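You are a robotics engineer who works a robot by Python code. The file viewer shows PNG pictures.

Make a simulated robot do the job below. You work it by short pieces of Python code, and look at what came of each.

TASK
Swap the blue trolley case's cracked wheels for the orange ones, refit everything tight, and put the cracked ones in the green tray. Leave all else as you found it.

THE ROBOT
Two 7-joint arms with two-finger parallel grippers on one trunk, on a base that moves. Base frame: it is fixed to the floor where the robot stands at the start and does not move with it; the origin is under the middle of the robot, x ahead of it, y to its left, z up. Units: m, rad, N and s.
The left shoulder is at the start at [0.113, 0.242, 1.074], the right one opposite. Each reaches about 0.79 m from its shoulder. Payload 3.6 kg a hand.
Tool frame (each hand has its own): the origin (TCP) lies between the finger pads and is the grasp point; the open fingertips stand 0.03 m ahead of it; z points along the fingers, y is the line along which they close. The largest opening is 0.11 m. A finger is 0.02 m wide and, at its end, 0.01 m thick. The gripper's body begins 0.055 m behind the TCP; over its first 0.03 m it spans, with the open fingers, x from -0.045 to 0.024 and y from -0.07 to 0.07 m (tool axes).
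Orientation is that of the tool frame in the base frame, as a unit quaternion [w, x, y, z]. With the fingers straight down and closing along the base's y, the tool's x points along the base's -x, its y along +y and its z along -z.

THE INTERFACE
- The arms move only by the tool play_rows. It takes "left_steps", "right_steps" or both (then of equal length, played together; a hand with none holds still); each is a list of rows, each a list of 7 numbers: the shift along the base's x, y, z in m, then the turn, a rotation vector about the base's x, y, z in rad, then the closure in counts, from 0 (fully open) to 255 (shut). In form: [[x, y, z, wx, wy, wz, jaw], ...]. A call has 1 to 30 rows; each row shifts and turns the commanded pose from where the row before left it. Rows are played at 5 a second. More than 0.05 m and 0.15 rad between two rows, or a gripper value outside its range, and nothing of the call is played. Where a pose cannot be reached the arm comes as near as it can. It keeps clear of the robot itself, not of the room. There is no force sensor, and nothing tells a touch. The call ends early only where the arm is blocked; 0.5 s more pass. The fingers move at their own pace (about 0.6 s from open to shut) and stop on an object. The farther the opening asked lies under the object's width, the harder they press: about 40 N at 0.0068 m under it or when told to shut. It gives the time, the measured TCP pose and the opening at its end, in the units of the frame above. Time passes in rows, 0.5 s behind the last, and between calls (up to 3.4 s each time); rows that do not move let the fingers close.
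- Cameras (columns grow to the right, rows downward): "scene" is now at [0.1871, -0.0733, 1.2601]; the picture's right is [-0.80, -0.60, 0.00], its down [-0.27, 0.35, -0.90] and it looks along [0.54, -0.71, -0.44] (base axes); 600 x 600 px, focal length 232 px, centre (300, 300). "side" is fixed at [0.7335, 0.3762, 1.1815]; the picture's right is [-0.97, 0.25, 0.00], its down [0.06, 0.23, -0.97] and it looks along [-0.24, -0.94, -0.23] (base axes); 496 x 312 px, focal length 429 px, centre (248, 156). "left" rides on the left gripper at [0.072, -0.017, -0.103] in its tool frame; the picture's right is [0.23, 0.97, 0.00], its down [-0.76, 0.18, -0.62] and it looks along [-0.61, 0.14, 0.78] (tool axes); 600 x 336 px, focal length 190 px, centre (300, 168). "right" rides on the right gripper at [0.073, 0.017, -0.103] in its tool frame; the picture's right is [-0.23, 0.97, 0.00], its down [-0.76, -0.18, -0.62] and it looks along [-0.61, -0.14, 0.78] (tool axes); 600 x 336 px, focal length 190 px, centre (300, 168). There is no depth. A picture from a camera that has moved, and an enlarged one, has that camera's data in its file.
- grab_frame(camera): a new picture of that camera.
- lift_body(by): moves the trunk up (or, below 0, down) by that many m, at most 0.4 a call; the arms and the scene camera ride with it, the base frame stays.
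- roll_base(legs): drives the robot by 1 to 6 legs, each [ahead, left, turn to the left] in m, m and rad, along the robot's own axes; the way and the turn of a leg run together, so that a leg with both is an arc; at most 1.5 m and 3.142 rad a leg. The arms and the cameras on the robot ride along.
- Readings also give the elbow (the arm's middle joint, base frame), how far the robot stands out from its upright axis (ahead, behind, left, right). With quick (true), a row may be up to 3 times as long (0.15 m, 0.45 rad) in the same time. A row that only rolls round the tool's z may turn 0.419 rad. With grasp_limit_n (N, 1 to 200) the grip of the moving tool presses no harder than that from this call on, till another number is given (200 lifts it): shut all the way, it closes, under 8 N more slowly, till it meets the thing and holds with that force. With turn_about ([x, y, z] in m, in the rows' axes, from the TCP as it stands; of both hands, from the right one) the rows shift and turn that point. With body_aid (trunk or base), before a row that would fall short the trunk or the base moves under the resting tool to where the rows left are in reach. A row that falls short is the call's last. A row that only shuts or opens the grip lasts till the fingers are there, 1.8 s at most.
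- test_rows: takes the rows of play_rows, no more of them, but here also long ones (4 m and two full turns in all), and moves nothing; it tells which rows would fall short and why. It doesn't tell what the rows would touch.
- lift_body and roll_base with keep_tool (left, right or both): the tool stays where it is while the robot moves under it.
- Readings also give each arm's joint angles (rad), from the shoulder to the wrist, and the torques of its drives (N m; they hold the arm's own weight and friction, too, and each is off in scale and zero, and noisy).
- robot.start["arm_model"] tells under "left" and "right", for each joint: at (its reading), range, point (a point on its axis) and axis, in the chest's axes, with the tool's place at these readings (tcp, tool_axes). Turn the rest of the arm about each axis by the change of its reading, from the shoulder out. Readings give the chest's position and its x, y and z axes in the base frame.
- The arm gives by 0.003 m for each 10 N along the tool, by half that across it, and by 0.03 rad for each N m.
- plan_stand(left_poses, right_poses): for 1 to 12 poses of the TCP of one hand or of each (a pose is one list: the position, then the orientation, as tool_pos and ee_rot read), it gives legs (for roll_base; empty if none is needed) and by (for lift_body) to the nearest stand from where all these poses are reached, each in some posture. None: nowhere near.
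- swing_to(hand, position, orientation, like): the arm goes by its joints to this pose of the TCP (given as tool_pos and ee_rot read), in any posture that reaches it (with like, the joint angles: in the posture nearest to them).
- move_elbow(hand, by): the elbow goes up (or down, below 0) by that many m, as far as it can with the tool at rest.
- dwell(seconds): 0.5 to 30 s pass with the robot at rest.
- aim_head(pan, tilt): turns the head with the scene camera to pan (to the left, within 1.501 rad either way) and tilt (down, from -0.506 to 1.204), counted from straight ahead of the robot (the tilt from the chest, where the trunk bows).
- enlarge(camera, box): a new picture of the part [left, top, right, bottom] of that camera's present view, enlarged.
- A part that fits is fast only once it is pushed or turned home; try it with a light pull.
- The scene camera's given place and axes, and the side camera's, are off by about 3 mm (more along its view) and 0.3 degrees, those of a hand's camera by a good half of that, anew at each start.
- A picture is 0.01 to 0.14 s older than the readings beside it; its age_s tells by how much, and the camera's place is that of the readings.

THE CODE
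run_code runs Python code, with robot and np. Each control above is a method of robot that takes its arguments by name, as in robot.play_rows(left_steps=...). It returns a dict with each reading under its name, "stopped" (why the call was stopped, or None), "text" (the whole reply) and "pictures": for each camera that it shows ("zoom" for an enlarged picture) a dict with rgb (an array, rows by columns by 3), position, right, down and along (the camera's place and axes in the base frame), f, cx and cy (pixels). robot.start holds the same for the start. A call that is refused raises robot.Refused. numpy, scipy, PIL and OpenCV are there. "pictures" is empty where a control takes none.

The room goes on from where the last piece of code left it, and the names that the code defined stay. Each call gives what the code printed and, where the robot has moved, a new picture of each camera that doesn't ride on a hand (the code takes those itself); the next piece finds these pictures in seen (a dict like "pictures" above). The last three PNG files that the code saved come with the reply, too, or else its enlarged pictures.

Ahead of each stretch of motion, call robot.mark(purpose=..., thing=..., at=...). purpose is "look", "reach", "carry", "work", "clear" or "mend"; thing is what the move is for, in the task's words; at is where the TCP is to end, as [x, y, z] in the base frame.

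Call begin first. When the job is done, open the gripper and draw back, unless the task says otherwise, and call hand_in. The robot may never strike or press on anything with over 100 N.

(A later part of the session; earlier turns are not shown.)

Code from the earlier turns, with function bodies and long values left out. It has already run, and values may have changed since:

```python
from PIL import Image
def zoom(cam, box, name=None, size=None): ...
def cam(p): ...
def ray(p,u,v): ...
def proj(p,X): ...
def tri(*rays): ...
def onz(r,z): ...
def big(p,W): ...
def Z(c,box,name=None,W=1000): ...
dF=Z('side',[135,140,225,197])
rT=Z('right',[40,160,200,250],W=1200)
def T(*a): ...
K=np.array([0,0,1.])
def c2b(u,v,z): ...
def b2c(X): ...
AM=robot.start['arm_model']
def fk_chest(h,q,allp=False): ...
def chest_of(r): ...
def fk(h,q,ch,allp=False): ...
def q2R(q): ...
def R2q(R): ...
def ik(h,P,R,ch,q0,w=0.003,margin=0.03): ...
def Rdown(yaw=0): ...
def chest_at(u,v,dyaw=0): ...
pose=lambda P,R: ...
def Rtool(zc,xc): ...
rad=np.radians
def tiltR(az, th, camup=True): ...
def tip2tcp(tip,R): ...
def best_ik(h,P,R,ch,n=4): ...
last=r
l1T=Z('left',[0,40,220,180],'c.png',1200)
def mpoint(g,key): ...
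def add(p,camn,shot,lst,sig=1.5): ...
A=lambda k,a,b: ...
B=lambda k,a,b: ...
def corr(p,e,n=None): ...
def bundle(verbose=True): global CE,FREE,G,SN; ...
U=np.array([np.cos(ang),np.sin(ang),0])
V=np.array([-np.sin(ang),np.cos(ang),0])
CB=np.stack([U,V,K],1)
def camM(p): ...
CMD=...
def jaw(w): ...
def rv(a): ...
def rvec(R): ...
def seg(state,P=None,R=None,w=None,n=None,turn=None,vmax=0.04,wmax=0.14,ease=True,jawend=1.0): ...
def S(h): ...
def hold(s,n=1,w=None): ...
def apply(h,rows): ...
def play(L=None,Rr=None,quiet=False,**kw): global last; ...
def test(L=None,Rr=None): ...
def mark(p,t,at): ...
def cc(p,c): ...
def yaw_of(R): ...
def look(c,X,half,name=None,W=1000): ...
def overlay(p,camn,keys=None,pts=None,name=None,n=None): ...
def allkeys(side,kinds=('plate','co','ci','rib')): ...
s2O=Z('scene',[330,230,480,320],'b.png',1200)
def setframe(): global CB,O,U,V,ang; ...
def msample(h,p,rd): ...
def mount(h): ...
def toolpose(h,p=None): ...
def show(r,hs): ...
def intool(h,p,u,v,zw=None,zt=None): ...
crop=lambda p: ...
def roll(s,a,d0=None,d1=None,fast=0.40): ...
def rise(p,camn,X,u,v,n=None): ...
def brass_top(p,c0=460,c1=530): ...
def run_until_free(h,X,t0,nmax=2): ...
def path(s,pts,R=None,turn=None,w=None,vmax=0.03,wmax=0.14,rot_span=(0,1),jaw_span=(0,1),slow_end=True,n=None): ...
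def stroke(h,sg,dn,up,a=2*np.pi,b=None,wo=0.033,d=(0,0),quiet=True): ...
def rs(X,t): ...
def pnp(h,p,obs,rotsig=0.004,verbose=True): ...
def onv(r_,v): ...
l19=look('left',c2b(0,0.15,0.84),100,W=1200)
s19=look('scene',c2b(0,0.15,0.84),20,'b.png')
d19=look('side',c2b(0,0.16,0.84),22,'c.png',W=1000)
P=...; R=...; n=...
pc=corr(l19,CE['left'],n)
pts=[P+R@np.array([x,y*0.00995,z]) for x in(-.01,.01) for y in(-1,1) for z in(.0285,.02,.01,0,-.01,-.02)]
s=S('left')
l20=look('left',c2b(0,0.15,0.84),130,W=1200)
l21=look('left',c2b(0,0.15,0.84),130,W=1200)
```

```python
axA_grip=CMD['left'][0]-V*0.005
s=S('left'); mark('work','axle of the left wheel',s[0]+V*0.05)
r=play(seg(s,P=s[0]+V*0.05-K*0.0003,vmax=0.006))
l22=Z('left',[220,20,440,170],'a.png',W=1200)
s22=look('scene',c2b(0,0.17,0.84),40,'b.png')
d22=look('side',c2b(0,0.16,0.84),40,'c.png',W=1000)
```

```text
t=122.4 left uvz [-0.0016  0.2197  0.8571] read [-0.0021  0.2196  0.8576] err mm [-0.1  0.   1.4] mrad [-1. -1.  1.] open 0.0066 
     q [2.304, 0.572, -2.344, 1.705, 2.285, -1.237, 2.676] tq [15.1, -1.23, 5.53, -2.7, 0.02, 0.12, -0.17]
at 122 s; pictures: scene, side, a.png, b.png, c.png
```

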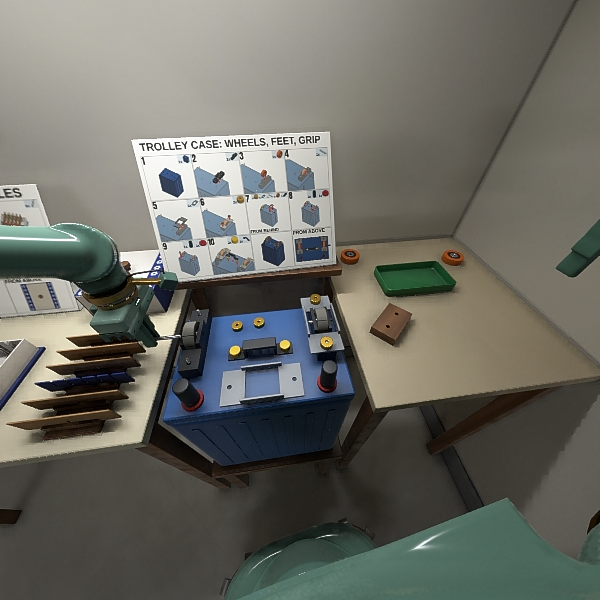

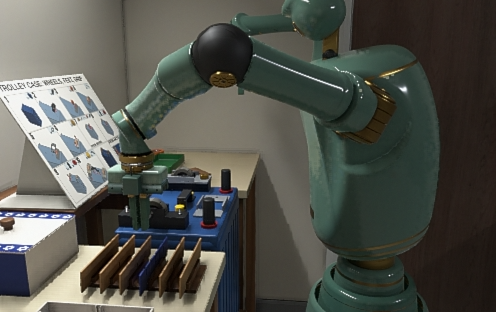

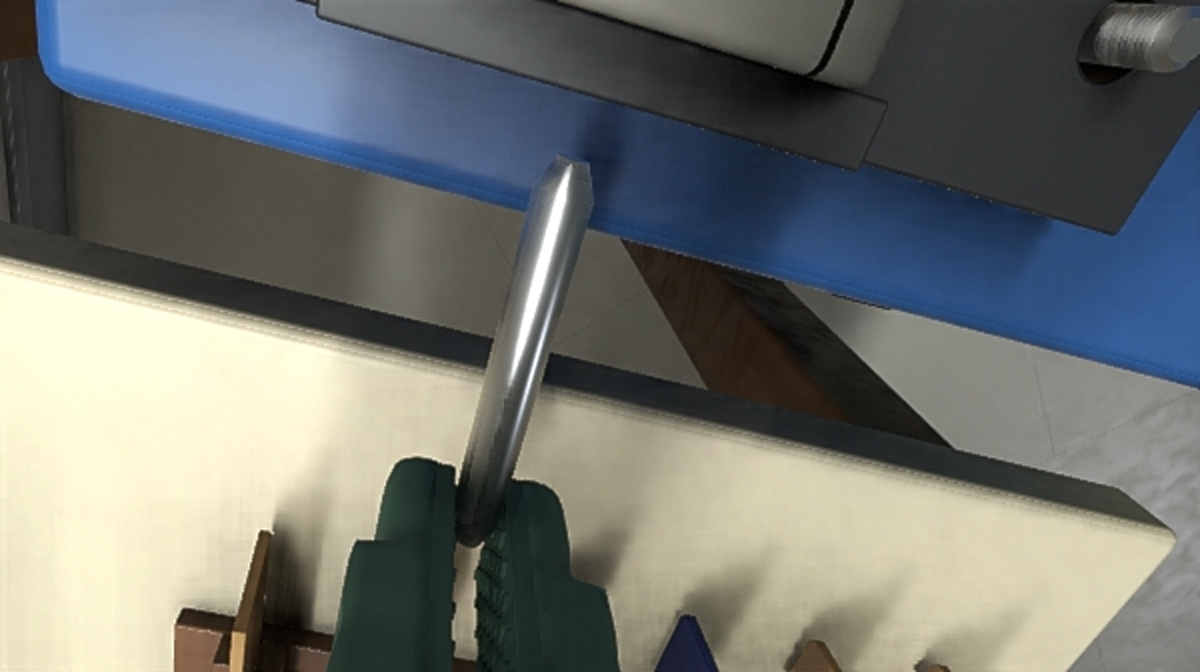

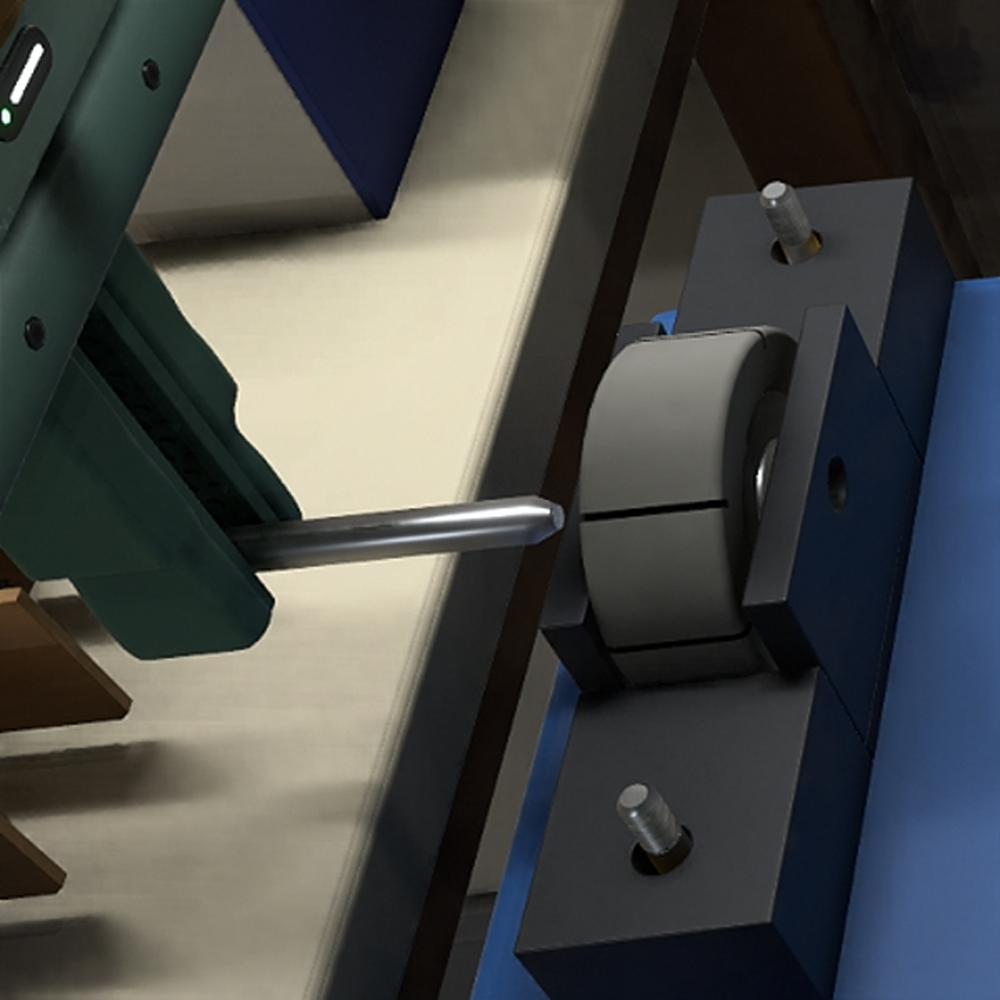

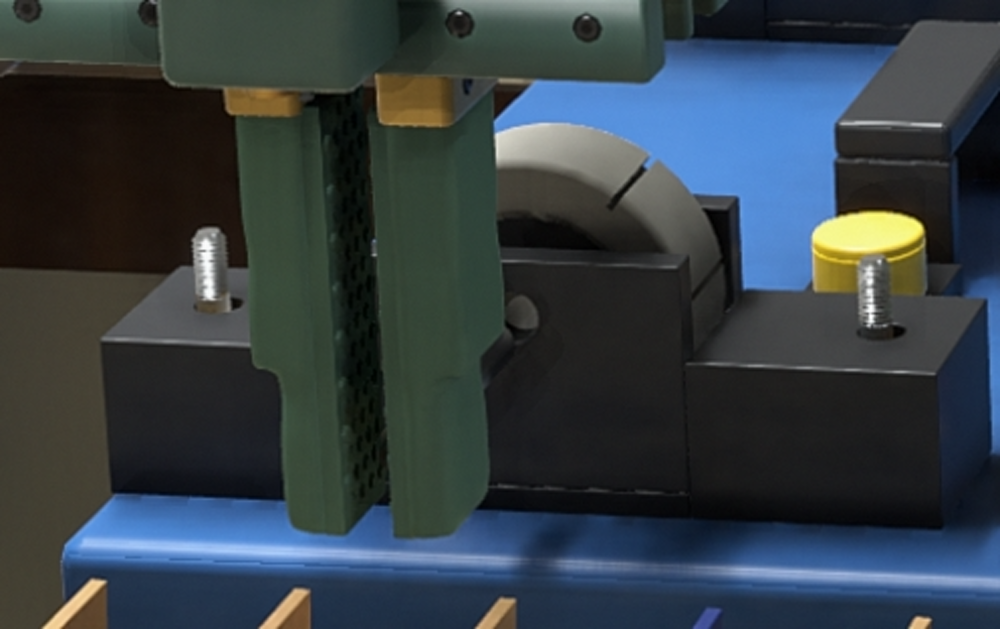

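```python
axA_out=CMD['left'][0].copy()
sl=S('left'); Lrows=path(sl,[axA_out+V*0.03+K*0.005,axA_out+V*0.12+K*0.02],vmax=0.03)
for tl in(0,15):
    s=S('right'); Rw=tiltR(0,tl,False)
    rows=path(s,[c2b(-0.08,-0.25,1.0),c2b(-0.02,0.05,0.95),c2b(-0.01*tl/15,0.136,0.935),c2b(-0.01*tl/15,0.136,0.915)],R=Rw,w=0.036,vmax=0.048)
    print(len(rows),test(Lrows,rows)); s2=[x.copy() if hasattr(x,'copy') else x for x in s]
    print(test(Lrows,rows+seg(s2,P=s2[0]-K*0.036,n=1)))
s2=corr(s2O,CE['scene'])
blk=[tri(ray(s2,464,1011),ray(corr(l1T,CE['left'],SN['l1']),734,231))[0],tri(ray(s2,534,911),ray(corr(l1T,CE['left'],SN['l1']),632,288))[0]]
print([b2c(x) for x in blk],b2c(FREE['h1']),b2c(FREE['or1']))
X=tri(ray(s2,993,440),ray(corr(dF,CE['side']),241,117),ray(corr(rT,CE['right'],SN['r0']),223,548));print('far',b2c(X[0]),X[1])
print('near',b2c(onz(ray(s2,164,431),X[0][2])))
print('block bottom',b2c(tri(ray(s2,316,1059),ray(corr(l1T,CE['left'],SN['l1']),884,262))[0]))
print('tray rim',[b2c(onz(ray(s2,*uv),0.811)) for uv in[(372,527),(845,485),(1012,664),(480,719)]])
print('tray', b2c(tri(ray(s2,478,716),ray(corr(l1T,CE['left'],SN['l1']),626,468))[0]))
print('table back',[b2c(onz(ray(s2,*uv),0.780)) for uv in[(100,368),(980,302),(1190,490),(60,750)]])
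print('shelf',b2c(onz(ray(s2,97,553),0.855)))
```

```text
16 right hand would fall short: row 9, 10, 11, 12, 13, 14, 15 (row 9: joint 2 at its end (1 is at the shoulder); short by 0.006 m and 0.0 rad; the last pose is in reach with the trunk moved by -0.15 m; with body_aid the robot looks for a place from which the rows are in reach)
right hand would fall short: row 9, 10, 11, 12, 13, 14, 15 (row 9: joint 2 at its end (1 is at the shoulder); short by 0.006 m and 0.0 rad; the last pose is in reach with the trunk moved by -0.15 m; with body_aid the robot looks for a place from which the rows are in reach)
16 right hand would fall short: row 10, 11, 12, 13, 14, 15 (row 10: joint 2 at its end (1 is at the shoulder); short by 0.045 m and 0.017 rad; the last pose is in reach with the trunk moved by -0.15 m; with body_aid the robot looks for a place from which the rows are in reach)
right hand would fall short: row 10, 11, 12, 13, 14, 15 (row 10: joint 2 at its end (1 is at the shoulder); short by 0.045 m and 0.017 rad; another posture of the arm reaches the last pose; with body_aid the robot looks for a place from which the rows are in reach)
[array([-0.0125, -0.2941,  0.8057]), array([ 0.021 , -0.3302,  0.806 ])] [-0.0116 -0.2952  0.8037] [ 0.236  -0.6191  0.8023]
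far [ 0.236  -0.6192  0.8023] [0.1, 0.1, 0.2]
near [ 0.2873 -0.2924  0.8023]
block bottom [-0.0068 -0.2568  0.7814]
tray rim [array([ 0.2047, -0.3466,  0.811 ]), array([ 0.2053, -0.5345,  0.811 ]), array([ 0.1015, -0.5361,  0.811 ]), array([ 0.0998, -0.3446,  0.811 ])]
tray [ 0.1037 -0.3459  0.8073]
table back [array([ 0.369 , -0.2906,  0.78  ]), array([ 0.3673, -0.7075,  0.78  ]), array([ 0.2211, -0.7073,  0.78  ]), array([ 0.1349, -0.2138,  0.78  ])]
shelf [ 0.1496 -0.2213  0.855 ]
at 122 s; pictures: scene, side
```

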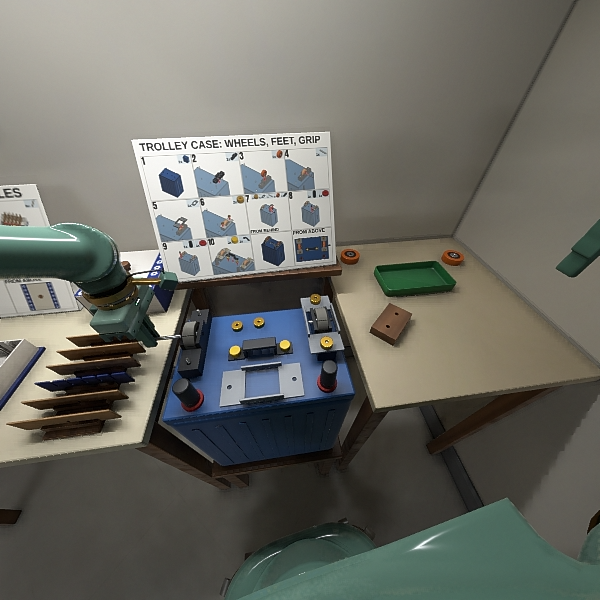

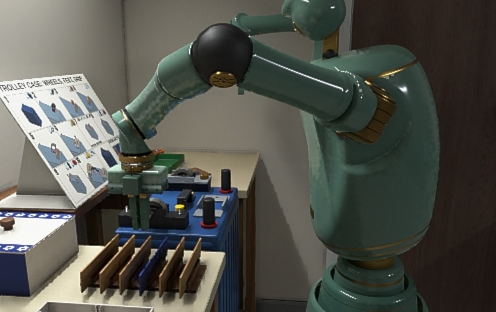

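```python
ch=(np.array([0.2463,-0.5856,1.0787]),np.array(last['chest axes']).T)
def family(h,P,R,ch,n=40,seed=1):
    rng=np.random.default_rng(seed); rg=np.array(AM[h]['range']); out=[]
    for i in range(n):
        q0=rng.uniform(rg[:,0]+.1,rg[:,1]-.1); q,e,er=ik(h,P,R,ch,q0,w=0.0003,margin=0.02)
        if e<.001 and er<.005:
            el=fk(h,q,ch,True)[2][3]; out.append((q,b2c(el),np.min(np.minimum(q-rg[:,0],rg[:,1]-q))))
    return sorted(out,key=lambda o:-o[2])
for tl in(0,20):
    R=tiltR(0,tl,False); P=tip2tcp(c2b(0,0.136,0.85),R)
    print('tilt',tl)
    for q,el,m in family('right',P,R,ch,40)[:10]: print('  ',np.round(q,2),el,round(m,2))
print(b2c(ch[0]+ch[1]@np.array(AM['right']['point'][1])), last['right_joint angles'], b2c(last['right_elbow']))
```

```text
tilt 0
   [ 1.89 -0.3  -1.69  0.87 -2.01  1.82 -2.43] [-0.1101 -0.1314  1.0861] 0.1
   [ 1.75 -0.3  -1.43  0.87  2.08 -2.02  1.95] [-0.1107 -0.131   1.054 ] 0.1
   [ 1.91 -0.3  -1.73  0.87  2.3  -1.78  1.83] [-0.1108 -0.1307  1.0913] 0.1
   [ 1.72 -0.31 -1.37  0.87  2.03 -2.07  1.97] [-0.112  -0.1299  1.0461] 0.1
   [ 1.67 -0.32 -1.27  0.87  1.96 -2.15  2.  ] [-0.115  -0.1273  1.0342] 0.08
   [ 2.01 -0.33 -1.92  0.87 -1.67  1.65 -2.39] [-0.1162 -0.1255  1.1145] 0.07
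   [ 2.03 -0.33 -1.96  0.87 -1.61  1.62 -2.39] [-0.1179 -0.1239  1.1192] 0.07
   [ 2.08 -0.36 -2.06  0.87 -1.46  1.55 -2.39] [-0.123  -0.1192  1.1303] 0.04
   [ 1.57 -0.36 -1.08  0.87  1.83 -2.31  2.05] [-0.1241 -0.1191  1.0123] 0.04
   [ 1.56 -0.36 -1.07  0.87  1.83 -2.31  2.05] [-0.1243 -0.119   1.012 ] 0.04
tilt 20
   [ 1.8  -0.22 -1.59  1.25  1.8  -1.9   2.2 ] [-0.0993 -0.1524  1.0626] 0.18
   [ 1.77 -0.22 -1.55  1.25  1.78 -1.94  2.21] [-0.0997 -0.1525  1.0549] 0.18
   [ 1.76 -0.22 -1.54  1.25  1.77 -1.94  2.21] [-0.0998 -0.1524  1.0534] 0.18
   [ 1.83 -0.22 -1.62  1.25  1.82 -1.86  2.19] [-0.0992 -0.1522  1.07  ] 0.18
   [ 1.92 -0.23 -1.74  1.25  1.89 -1.73  2.16] [-0.1011 -0.1498  1.095 ] 0.17
   [ 2.01 -0.25 -1.84  1.25 -2.14  1.6  -1.97] [-0.1059 -0.1455  1.1176] 0.15
   [ 1.51 -0.27 -1.23  1.25  1.59 -2.29  2.25] [-0.1174 -0.1422  0.9885] 0.13
   [ 1.49 -0.28 -1.21  1.25  1.58 -2.32  2.25] [-0.1197 -0.1407  0.9839] 0.12
   [ 2.1  -0.28 -1.96  1.25 -1.95  1.47 -1.92] [-0.1142 -0.1384  1.1407] 0.12
   [ 2.18 -0.32 -2.06  1.25  2.12 -1.36  2.02] [-0.124  -0.1303  1.1592] 0.08
[-0.3837 -0.2835  1.0738] [0.654, 2.344, -0.272, 2.014, 2.848, -1.765, 0.684] [-0.4106 -0.5162  1.2796]
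at 122 s; pictures: none, as the robot has not moved
```

```python
Rw=tiltR(0,10,False); Pw=tip2tcp(c2b(0,0.136,0.90),Rw)
qw,e,er=ik('right',Pw,Rw,ch,np.array([1.85,-0.25,-1.6,1.1,2.05,-1.85,2.05]),w=0.001); print(qw,e,er)
def swingpath(h,q0,q1,n=11):
    for t in np.linspace(0,1,n):
        P,R,pts=fk(h,np.array(q0)*(1-t)+np.array(q1)*t,ch,True)
        print(round(t,2),'tip',b2c(P+0.03*R[:,2]),'wrist',b2c(pts[5]),'elbow',b2c(pts[3]),'z',np.round(CB.T@R[:,2],2))
swingpath('right',last['right_joint angles'],qw)
```

```text
[ 1.9408 -0.2475 -1.5678  1.0769  2.1203 -1.9192  2.0588] 5.078145864807669e-07 4.752939688596457e-06
0.0 tip [-0.1273 -0.4657  1.0498] wrist [-0.1274 -0.4654  1.2698] elbow [-0.412  -0.517   1.2809] z [ 0. -0. -1.]
0.1 tip [-0.1008 -0.4805  1.0113] wrist [-0.1133 -0.523   1.2268] elbow [-0.3995 -0.5644  1.2118] z [ 0.06  0.19 -0.98]
0.2 tip [-0.0664 -0.4702  0.9639] wrist [-0.0819 -0.5493  1.1687] elbow [-0.3673 -0.5893  1.1404] z [ 0.07  0.36 -0.93]
0.3 tip [-0.0264 -0.4314  0.9179] wrist [-0.0352 -0.5384  1.11  ] elbow [-0.3181 -0.5899  1.0763] z [ 0.04  0.49 -0.87]
0.4 tip [ 0.0128 -0.3661  0.882 ] wrist [ 0.0188 -0.4898  1.0638] elbow [-0.2579 -0.5668  1.0276] z [-0.03  0.56 -0.83]
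0.5 tip [ 0.044  -0.281   0.8607] wrist [ 0.0686 -0.4085  1.0384] elbow [-0.1948 -0.5221  0.9992] z [-0.11  0.58 -0.81]
0.6 tip [ 0.0611 -0.1859  0.8541] wrist [ 0.102  -0.3034  1.0356] elbow [-0.1377 -0.46    0.9929] z [-0.19  0.53 -0.82]
0.7 tip [ 0.0621 -0.0907  0.8586] wrist [ 0.1099 -0.1859  1.0511] elbow [-0.0951 -0.3854  1.0067] z [-0.22  0.43 -0.87]
0.8 tip [ 0.0492 -0.0032  0.8695] wrist [ 0.0877 -0.0673  1.0765] elbow [-0.0735 -0.3042  1.0352] z [-0.18  0.29 -0.94]
0.9 tip [0.0271 0.0724 0.8836] wrist [0.0364 0.0424 1.1014] elbow [-0.0764 -0.2224  1.0709] z [-0.04  0.14 -0.99]
1.0 tip [0.    0.136 0.9  ] wrist [-0.0383  0.136   1.1167] elbow [-0.1041 -0.1457  1.1055] z [ 0.17 -0.   -0.98]
at 122 s; pictures: none, as the robot has not moved
```

```python
Pw=tip2tcp(c2b(-0.008,0.125,0.955),Rw)
qw,e,er=ik('right',Pw,Rw,ch,np.array([1.9,-0.22,-1.5,1.1,2.15,-1.95,2.05]),w=0.001); print(qw,e,er)
swingpath('right',last['right_joint angles'],qw,7)
mark('carry','axle of the left wheel',axA_out+V*0.12+K*0.02)
r=play(Lrows)
l23=Z('left',[220,20,440,170],W=1200)
def swing(h,P,R,like):
    global last
    r=robot.swing_to(hand=h,position=[float(x) for x in P],orientation=R2q(R),like=[float(x) for x in like]); last=r
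    if r['stopped']: print('STOPPED',r['text'])
    extra=[l for l in r['text'].split('\n') if l.split(':')[0] not in r and l.strip()]
    if extra: print(extra)
    CMD[h][0]=np.array(P,float);CMD[h][1]=R.copy(); show(r,[h]); return r
mark('reach','cracked wheel of the left housing',tip2tcp(c2b(0,0.136,0.852),Rw))
r=swing('right',Pw,Rw,qw); print(r['chest position'],r['left_tool_pos'],CMD['left'][0])
r24=look('right',c2b(0,0.135,0.84),110,W=1200); overlay(r24,'right',allkeys('A',('co','ci','ht'))[:12],name='a.png')
l24=Z('left',[220,20,440,170],'b.png',W=1200)
```

```text
[ 2.0363 -0.2119 -1.5022  1.1247  2.2479 -2.0387  2.1341] 9.479930833879518e-07 5.458885286945745e-06
0.0 tip [-0.1273 -0.4657  1.0498] wrist [-0.1274 -0.4654  1.2698] elbow [-0.412  -0.517   1.2809] z [ 0. -0. -1.]
0.17 tip [-0.0813 -0.4733  0.9885] wrist [-0.0979 -0.542   1.1969] elbow [-0.3826 -0.5833  1.1651] z [ 0.08  0.31 -0.95]
0.33 tip [-0.0159 -0.4095  0.9258] wrist [-0.0225 -0.5254  1.1127] elbow [-0.3012 -0.5856  1.0627] z [ 0.03  0.53 -0.85]
0.5 tip [ 0.0422 -0.2823  0.8965] wrist [ 0.064  -0.4128  1.0723] elbow [-0.1952 -0.5256  1.01  ] z [-0.1   0.59 -0.8 ]
0.67 tip [ 0.0627 -0.1276  0.9046] wrist [ 0.1066 -0.2354  1.0913] elbow [-0.1061 -0.418   1.019 ] z [-0.2   0.49 -0.85]
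0.83 tip [0.0398 0.0151 0.9299] wrist [ 0.0686 -0.0414  1.1406] elbow [-0.0704 -0.2863  1.0731] z [-0.13  0.26 -0.96]
1.0 tip [-0.008  0.125  0.955] wrist [-0.0463  0.125   1.1717] elbow [-0.1041 -0.1564  1.1359] z [ 0.17 -0.   -0.98]
t=124.1 left uvz [-0.0039  0.3392  0.8792] read [-0.0029  0.3394  0.8799] err mm [-2.4 -0.5  3.5] mrad [-1. -3.  0.] open 0.0066 
     q [2.255, 0.887, -2.19, 1.613, 2.274, -1.524, 2.506] tq [14.9, -1.97, 6.05, -2.18, 0.0, -0.09, -0.13]
t=129.3 right uvz [-0.0136  0.1245  0.9842] read [-0.0138  0.1246  0.9838] err mm [-0.4 -0.5 -0.3] mrad [0. 3. 5.] open 0.1101 
     q [2.035, -0.211, -1.511, 1.121, 2.248, -2.026, 2.119] tq [16.33, 2.04, 6.26, -0.45, 0.01, 0.06, 0.16]
[0.2458, -0.5839, 1.0824] [0.7816, -0.3743, 0.8795] [ 0.783  -0.3747  0.8757]
at 129 s; pictures: scene, side, a.png, b.png
```

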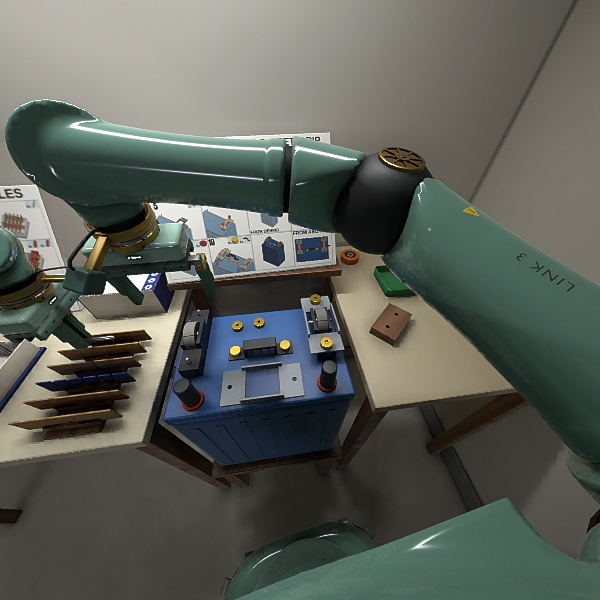

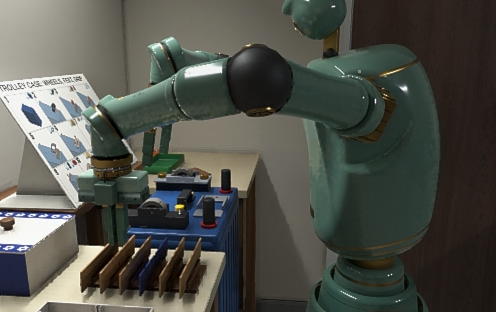

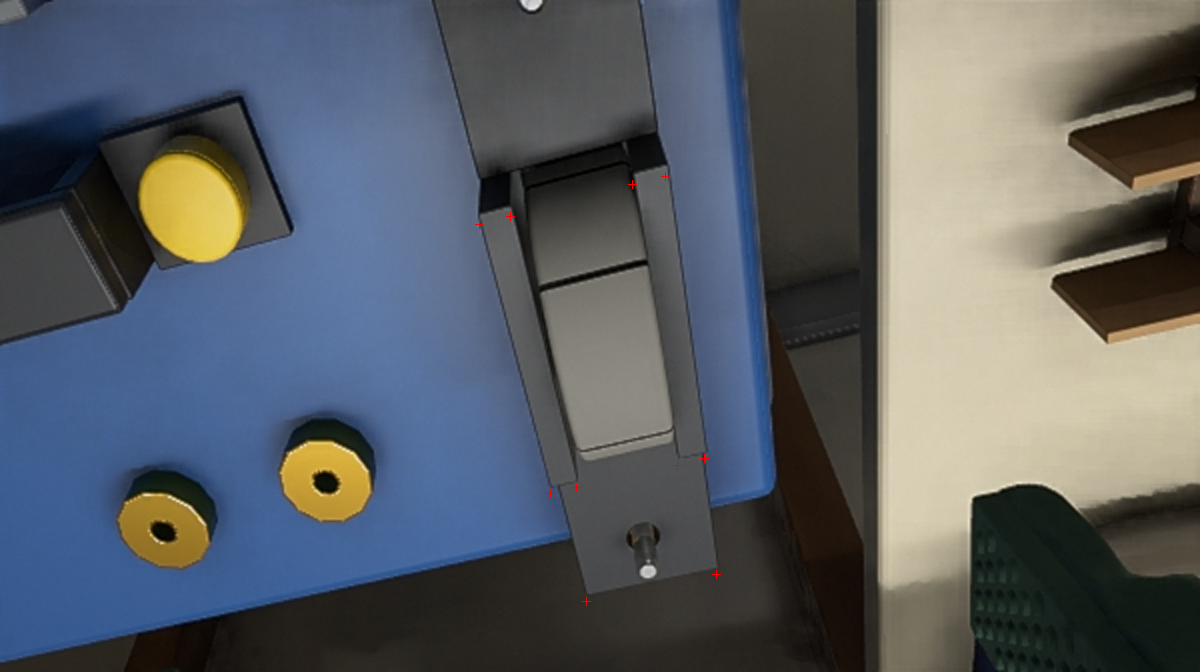

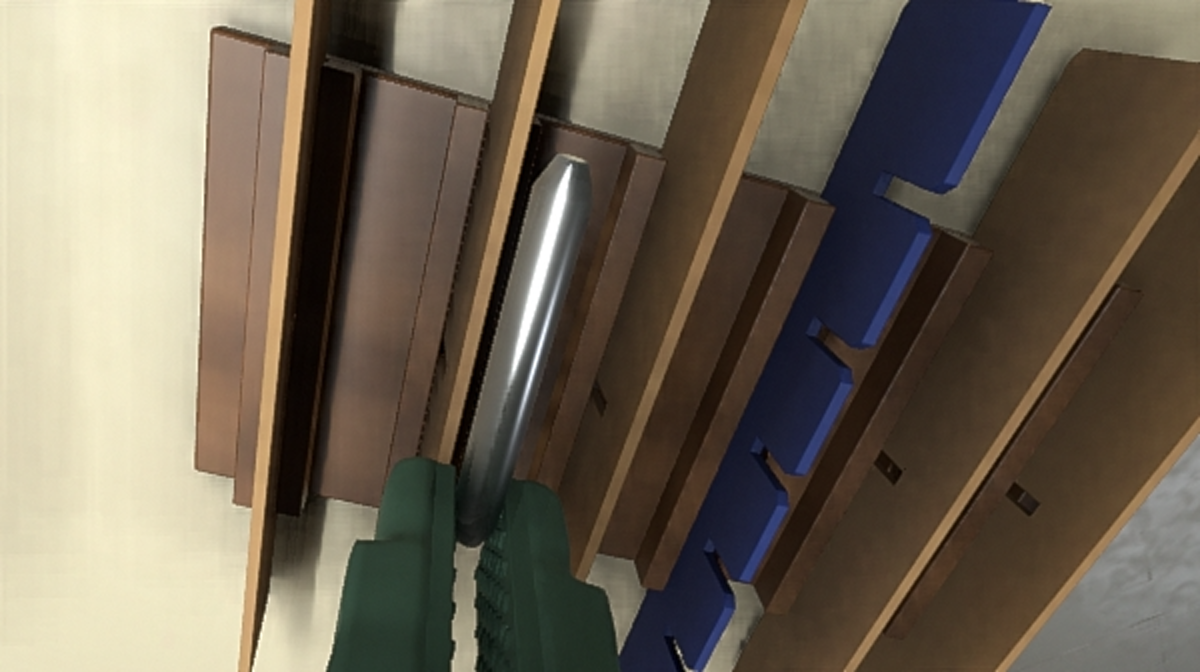

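```python
r24b=Z('right',[150,0,450,168],'b.png',W=1400)
s=S('right'); Pg=tip2tcp(c2b(-0.0005,0.1372,0.8515),Rw)
rows=path(s,[tip2tcp(c2b(-0.003,0.136,0.89),Rw),Pg],w=0.036,jaw_span=(0,0.55),vmax=0.025)
print(test(None,rows)); r=play(None,rows)
r25=Z('right',[190,60,410,200],'a.png',W=1200)
s25=look('scene',c2b(0,0.135,0.85),30,'c.png')
```

```text
every row is in reach
t=130.8 right uvz [-0.0066  0.1371  0.8789] read [-0.0072  0.1377  0.8792] err mm [-0.9 -0.1 -2.1] mrad [-2.  5. -4.] open 0.0368 
     q [1.829, -0.255, -1.597, 1.073, 1.998, -1.852, 2.04] tq [16.18, -0.24, 6.39, 0.49, -0.09, 0.12, 0.18]
at 131 s; pictures: scene, side, b.png, a.png, c.png
```

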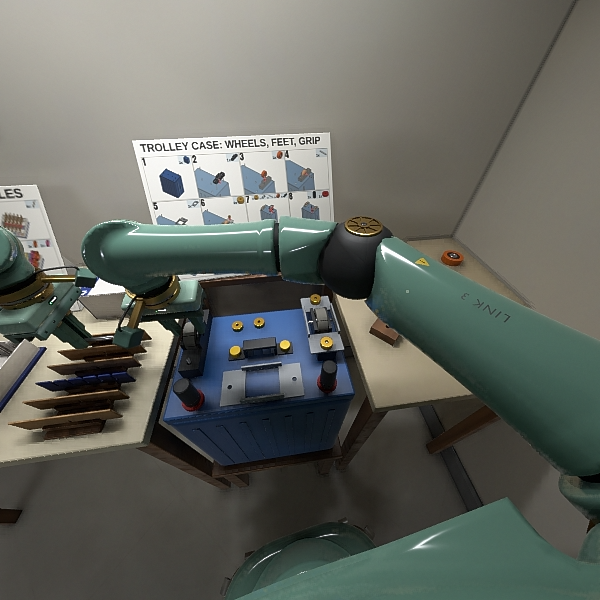

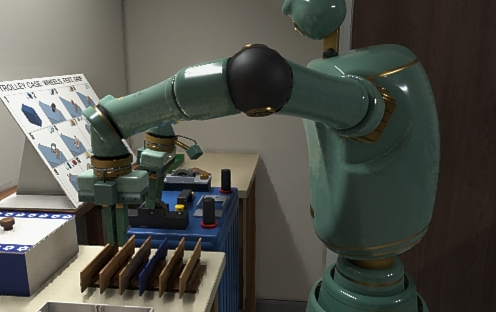

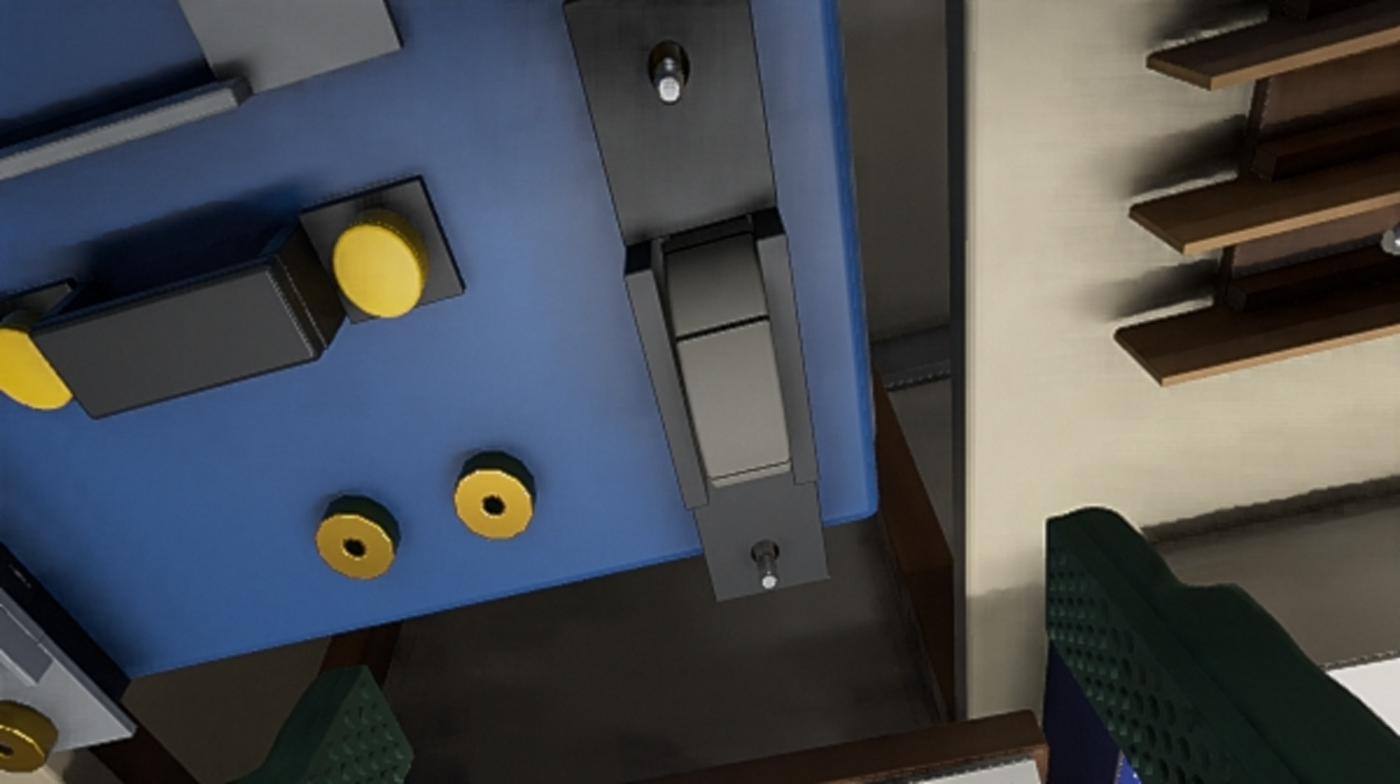

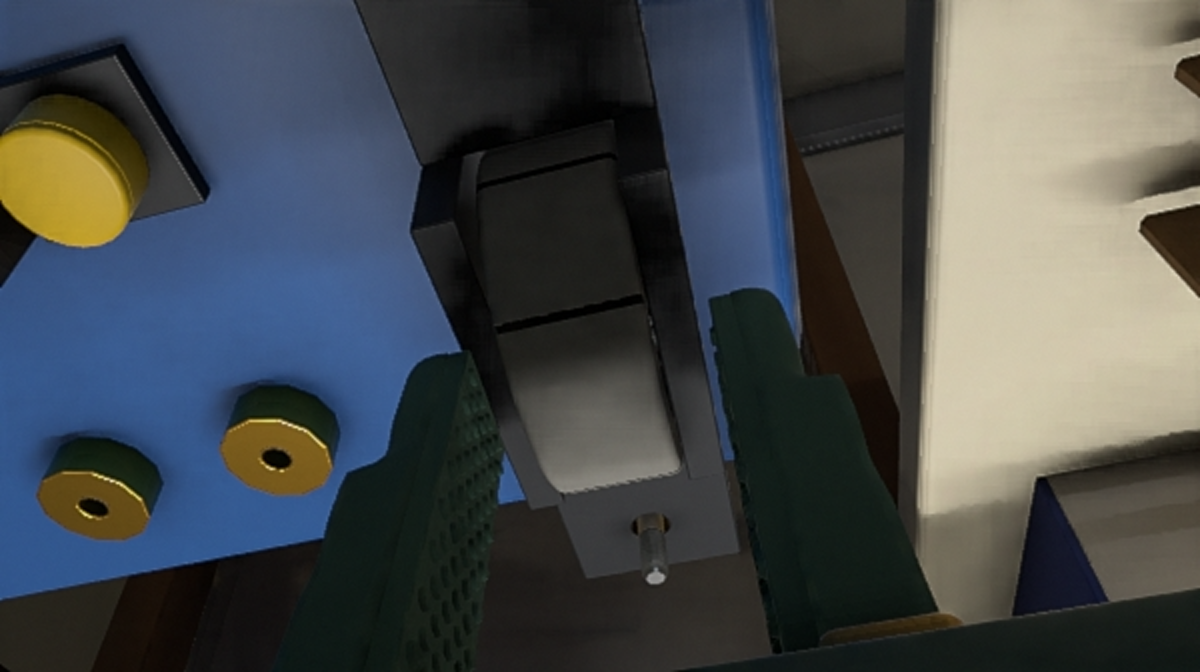

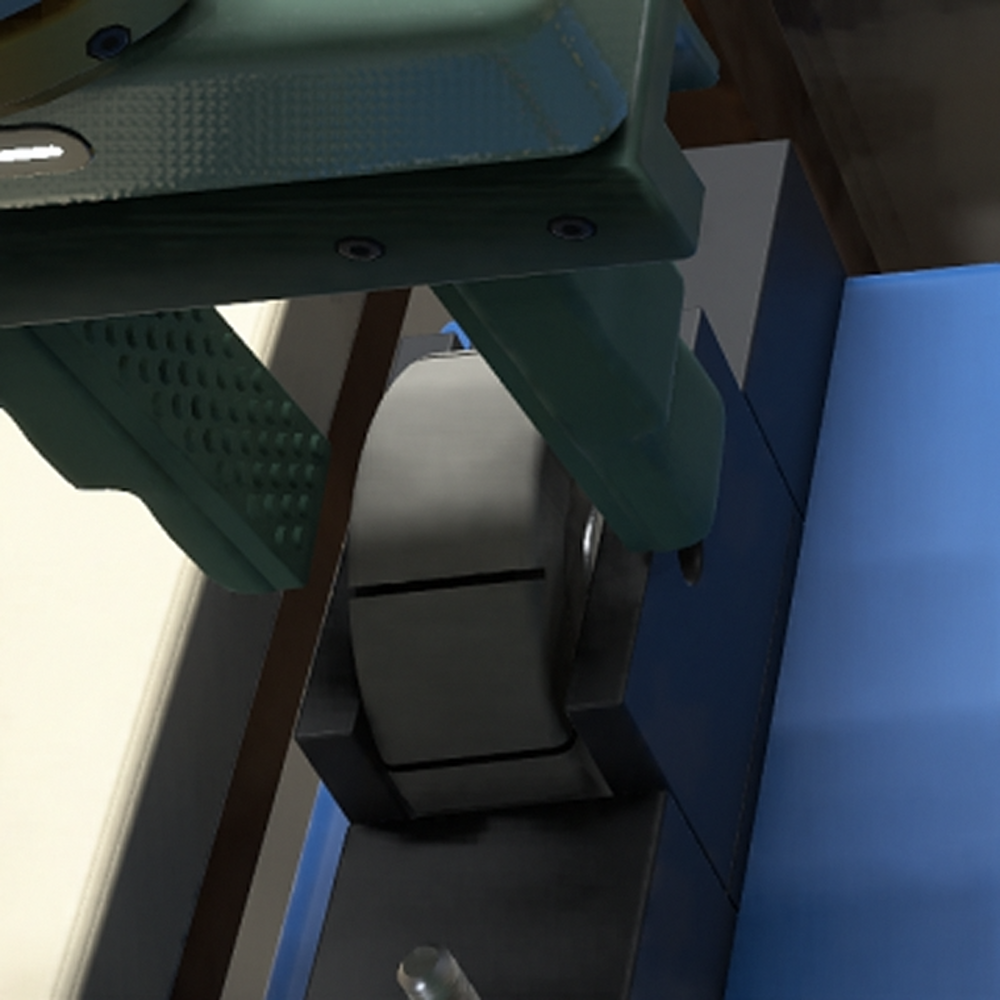

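```python
s=S('right'); r=play(None,seg(s,P=s[0]+K*0.0008,n=1)+hold(s,1,w=0.012))
r26=Z('right',[190,60,410,200],'a.png',W=1200); PgA=CMD['right'][0].copy(); PgA_act=toolpose('right')[0]
mark('carry','cracked wheel of the left housing',c2b(0.15,-0.46,0.85))
r=play(None,seg(s,P=s[0]+K*0.05,vmax=0.012))
r27=Z('right',[190,20,410,200],'b.png',W=1200)
s27=look('scene',c2b(0,0.135,0.85),40,'c.png')
```

```text
t=131.5 right uvz [-0.0061  0.137   0.88  ] read [-0.0054  0.1372  0.8811] err mm [-0.4 -0.2 -1.9] mrad [-3.  6. -4.] open 0.0214 
     q [1.829, -0.255, -1.597, 1.07, 1.998, -1.854, 2.037] tq [16.16, -1.08, 6.5, 0.67, 0.06, 0.19, 0.2]
t=133.0 right uvz [-0.0054  0.1379  0.9317] read [-0.0062  0.1374  0.9313] err mm [ 0.3  0.7 -0.2] mrad [-2.  5. -3.] open 0.0214 
     q [1.925, -0.257, -1.552, 1.059, 2.114, -1.939, 2.061] tq [16.22, 0.47, 6.33, -0.49, -0.05, 0.0, 0.1]
at 133 s; pictures: scene, side, a.png, b.png, c.png
```

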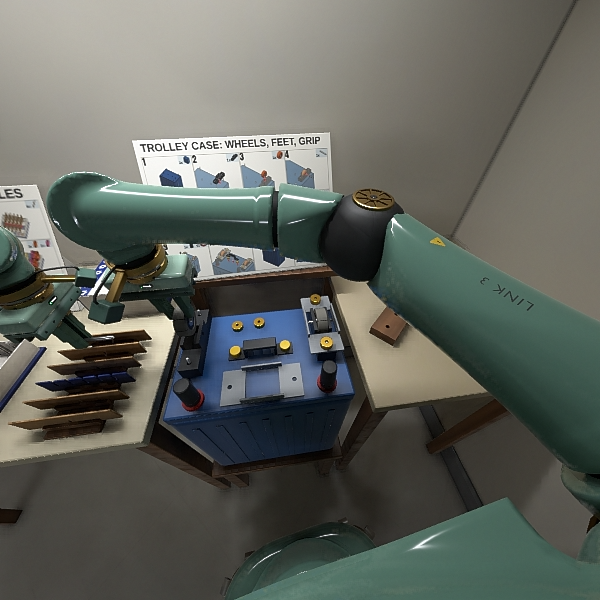

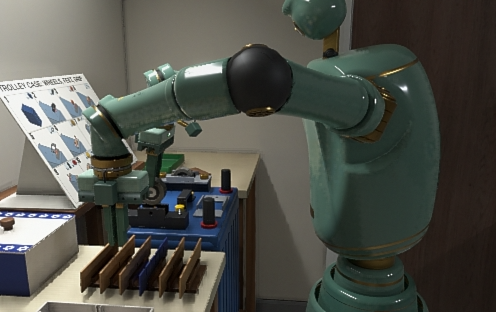

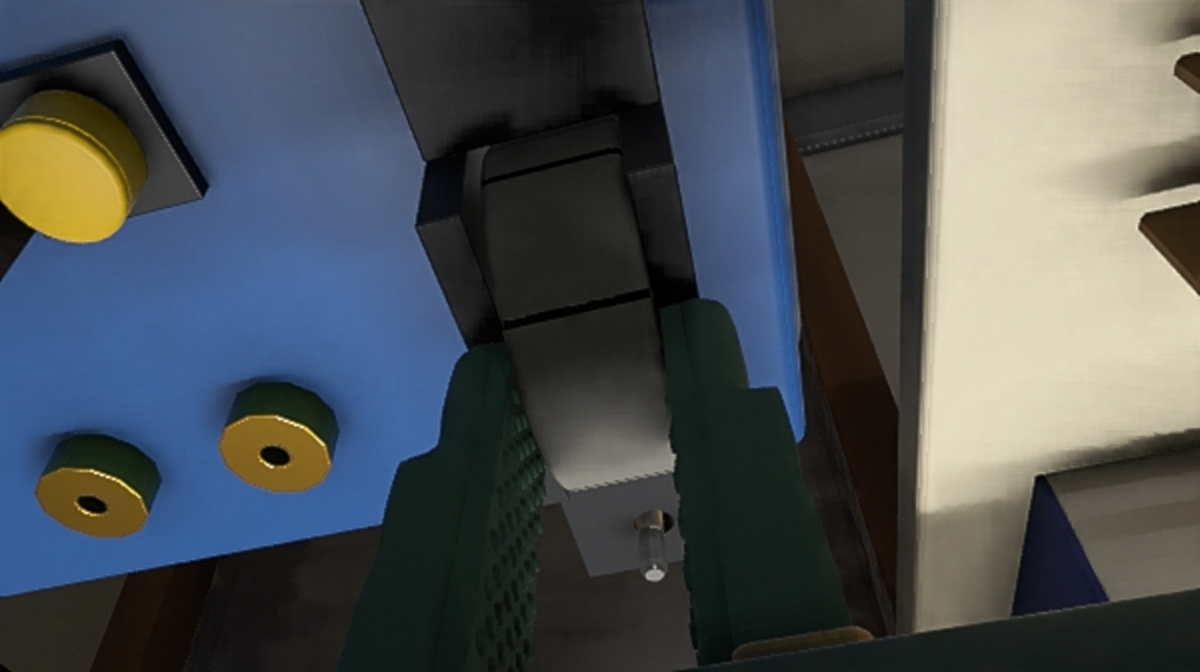

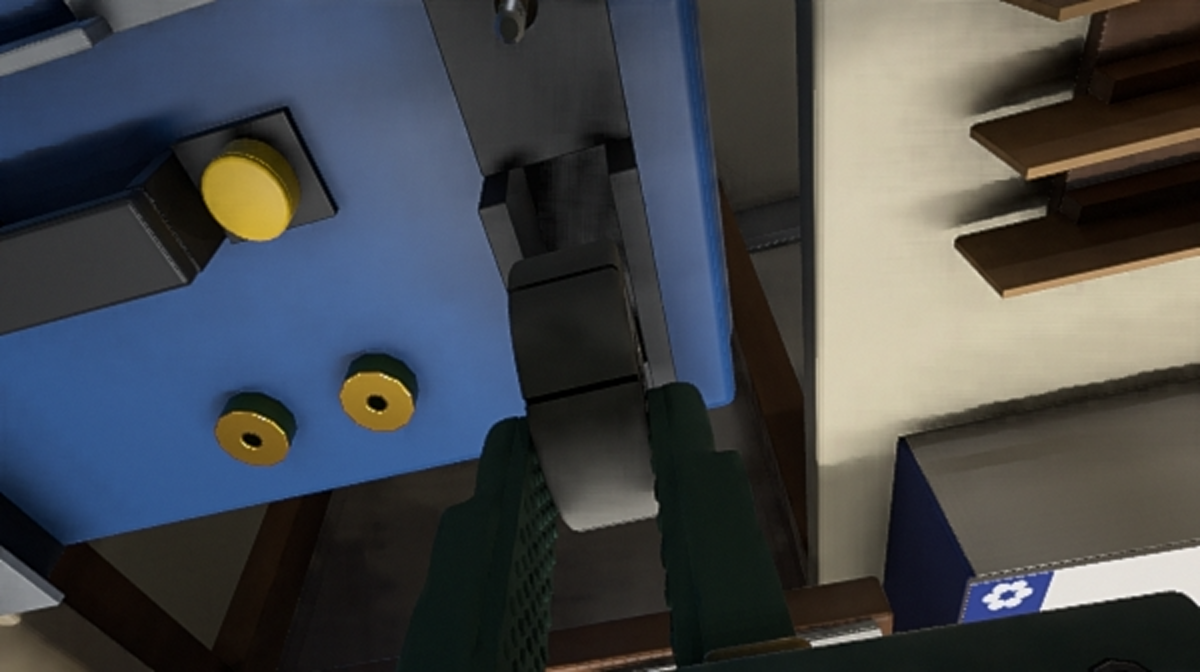

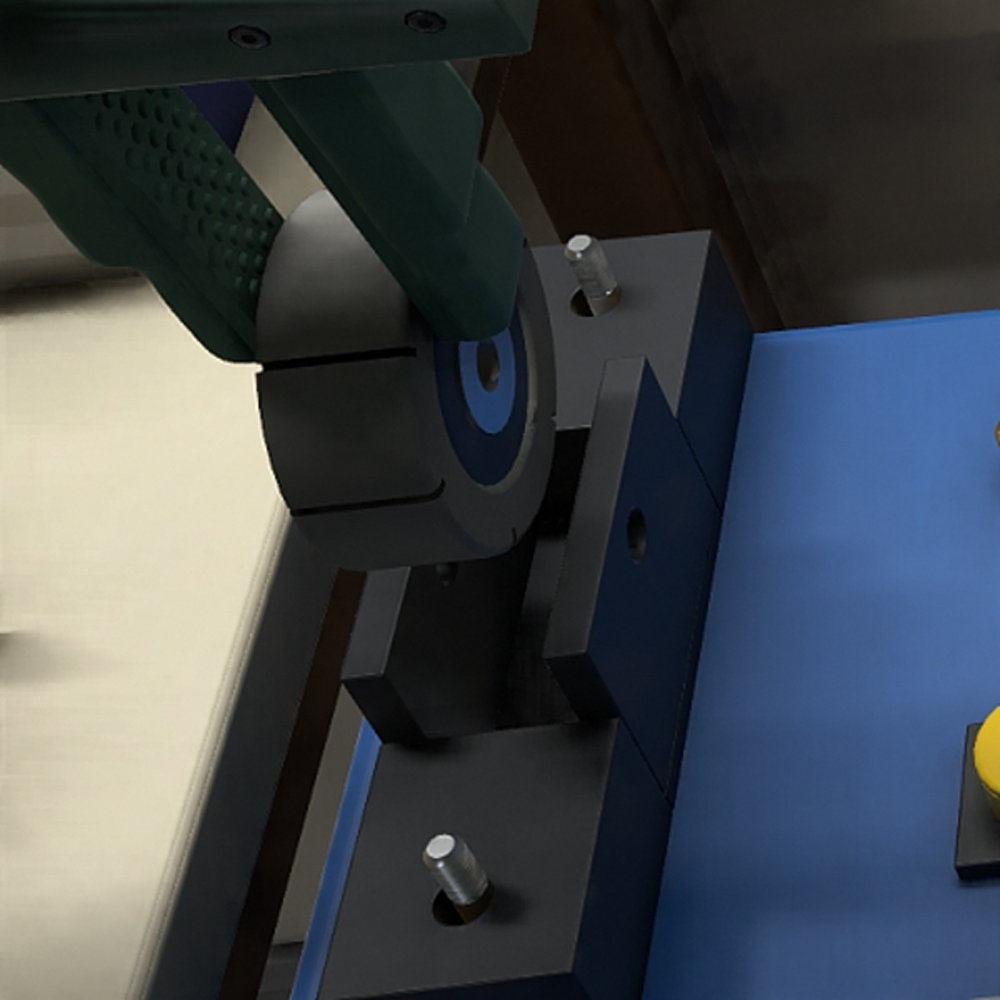

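```python
ct=Rw.T@(c2b(-0.001,0.137,0.8375)-PgA_act); ct[1]=0; print(ct)
Rtr=rv(U*rad(-45))@Rw; Ptr=c2b(0.153,-0.4916,0.8115)-Rtr@ct; print(b2c(Ptr))
s=S('right'); q=b2c(Ptr)
rows=path(s,[c2b(-0.005,0.09,0.965),c2b(0.0,-0.2,0.97),c2b(0.1,-0.42,0.93),c2b(q[0],q[1],q[2]+0.04)],R=Rtr,rot_span=(0.3,0.95),vmax=0.048,slow_end=False)+seg(s,P=Ptr,vmax=0.013)
print(len(rows),test(None,rows)); mark('carry','cracked wheel of the left housing',Ptr)
r=play(None,rows)
r28=Z('right',[150,20,450,200],'a.png',W=1200); s28=look('scene',c2b(0.153,-0.47,0.81),40,'b.png'); d28=look('side',c2b(0.153,-0.47,0.81),30,'c.png')
```

```text
[0.0023 0.     0.0427]
[ 0.1479 -0.4616  0.8415]
21 every row is in reach
t=137.5 right uvz [ 0.1465 -0.4627  0.8446] read [ 0.1469 -0.4612  0.8439] err mm [-1.3 -1.2  3.1] mrad [-13.  -1.   2.] open 0.0214 
     q [1.67, 0.833, -1.644, 1.321, 1.463, -2.073, 1.281] tq [12.94, 0.15, 5.46, 0.41, 0.57, 0.46, 0.21]
at 138 s; pictures: scene, side, a.png, b.png, c.png
```

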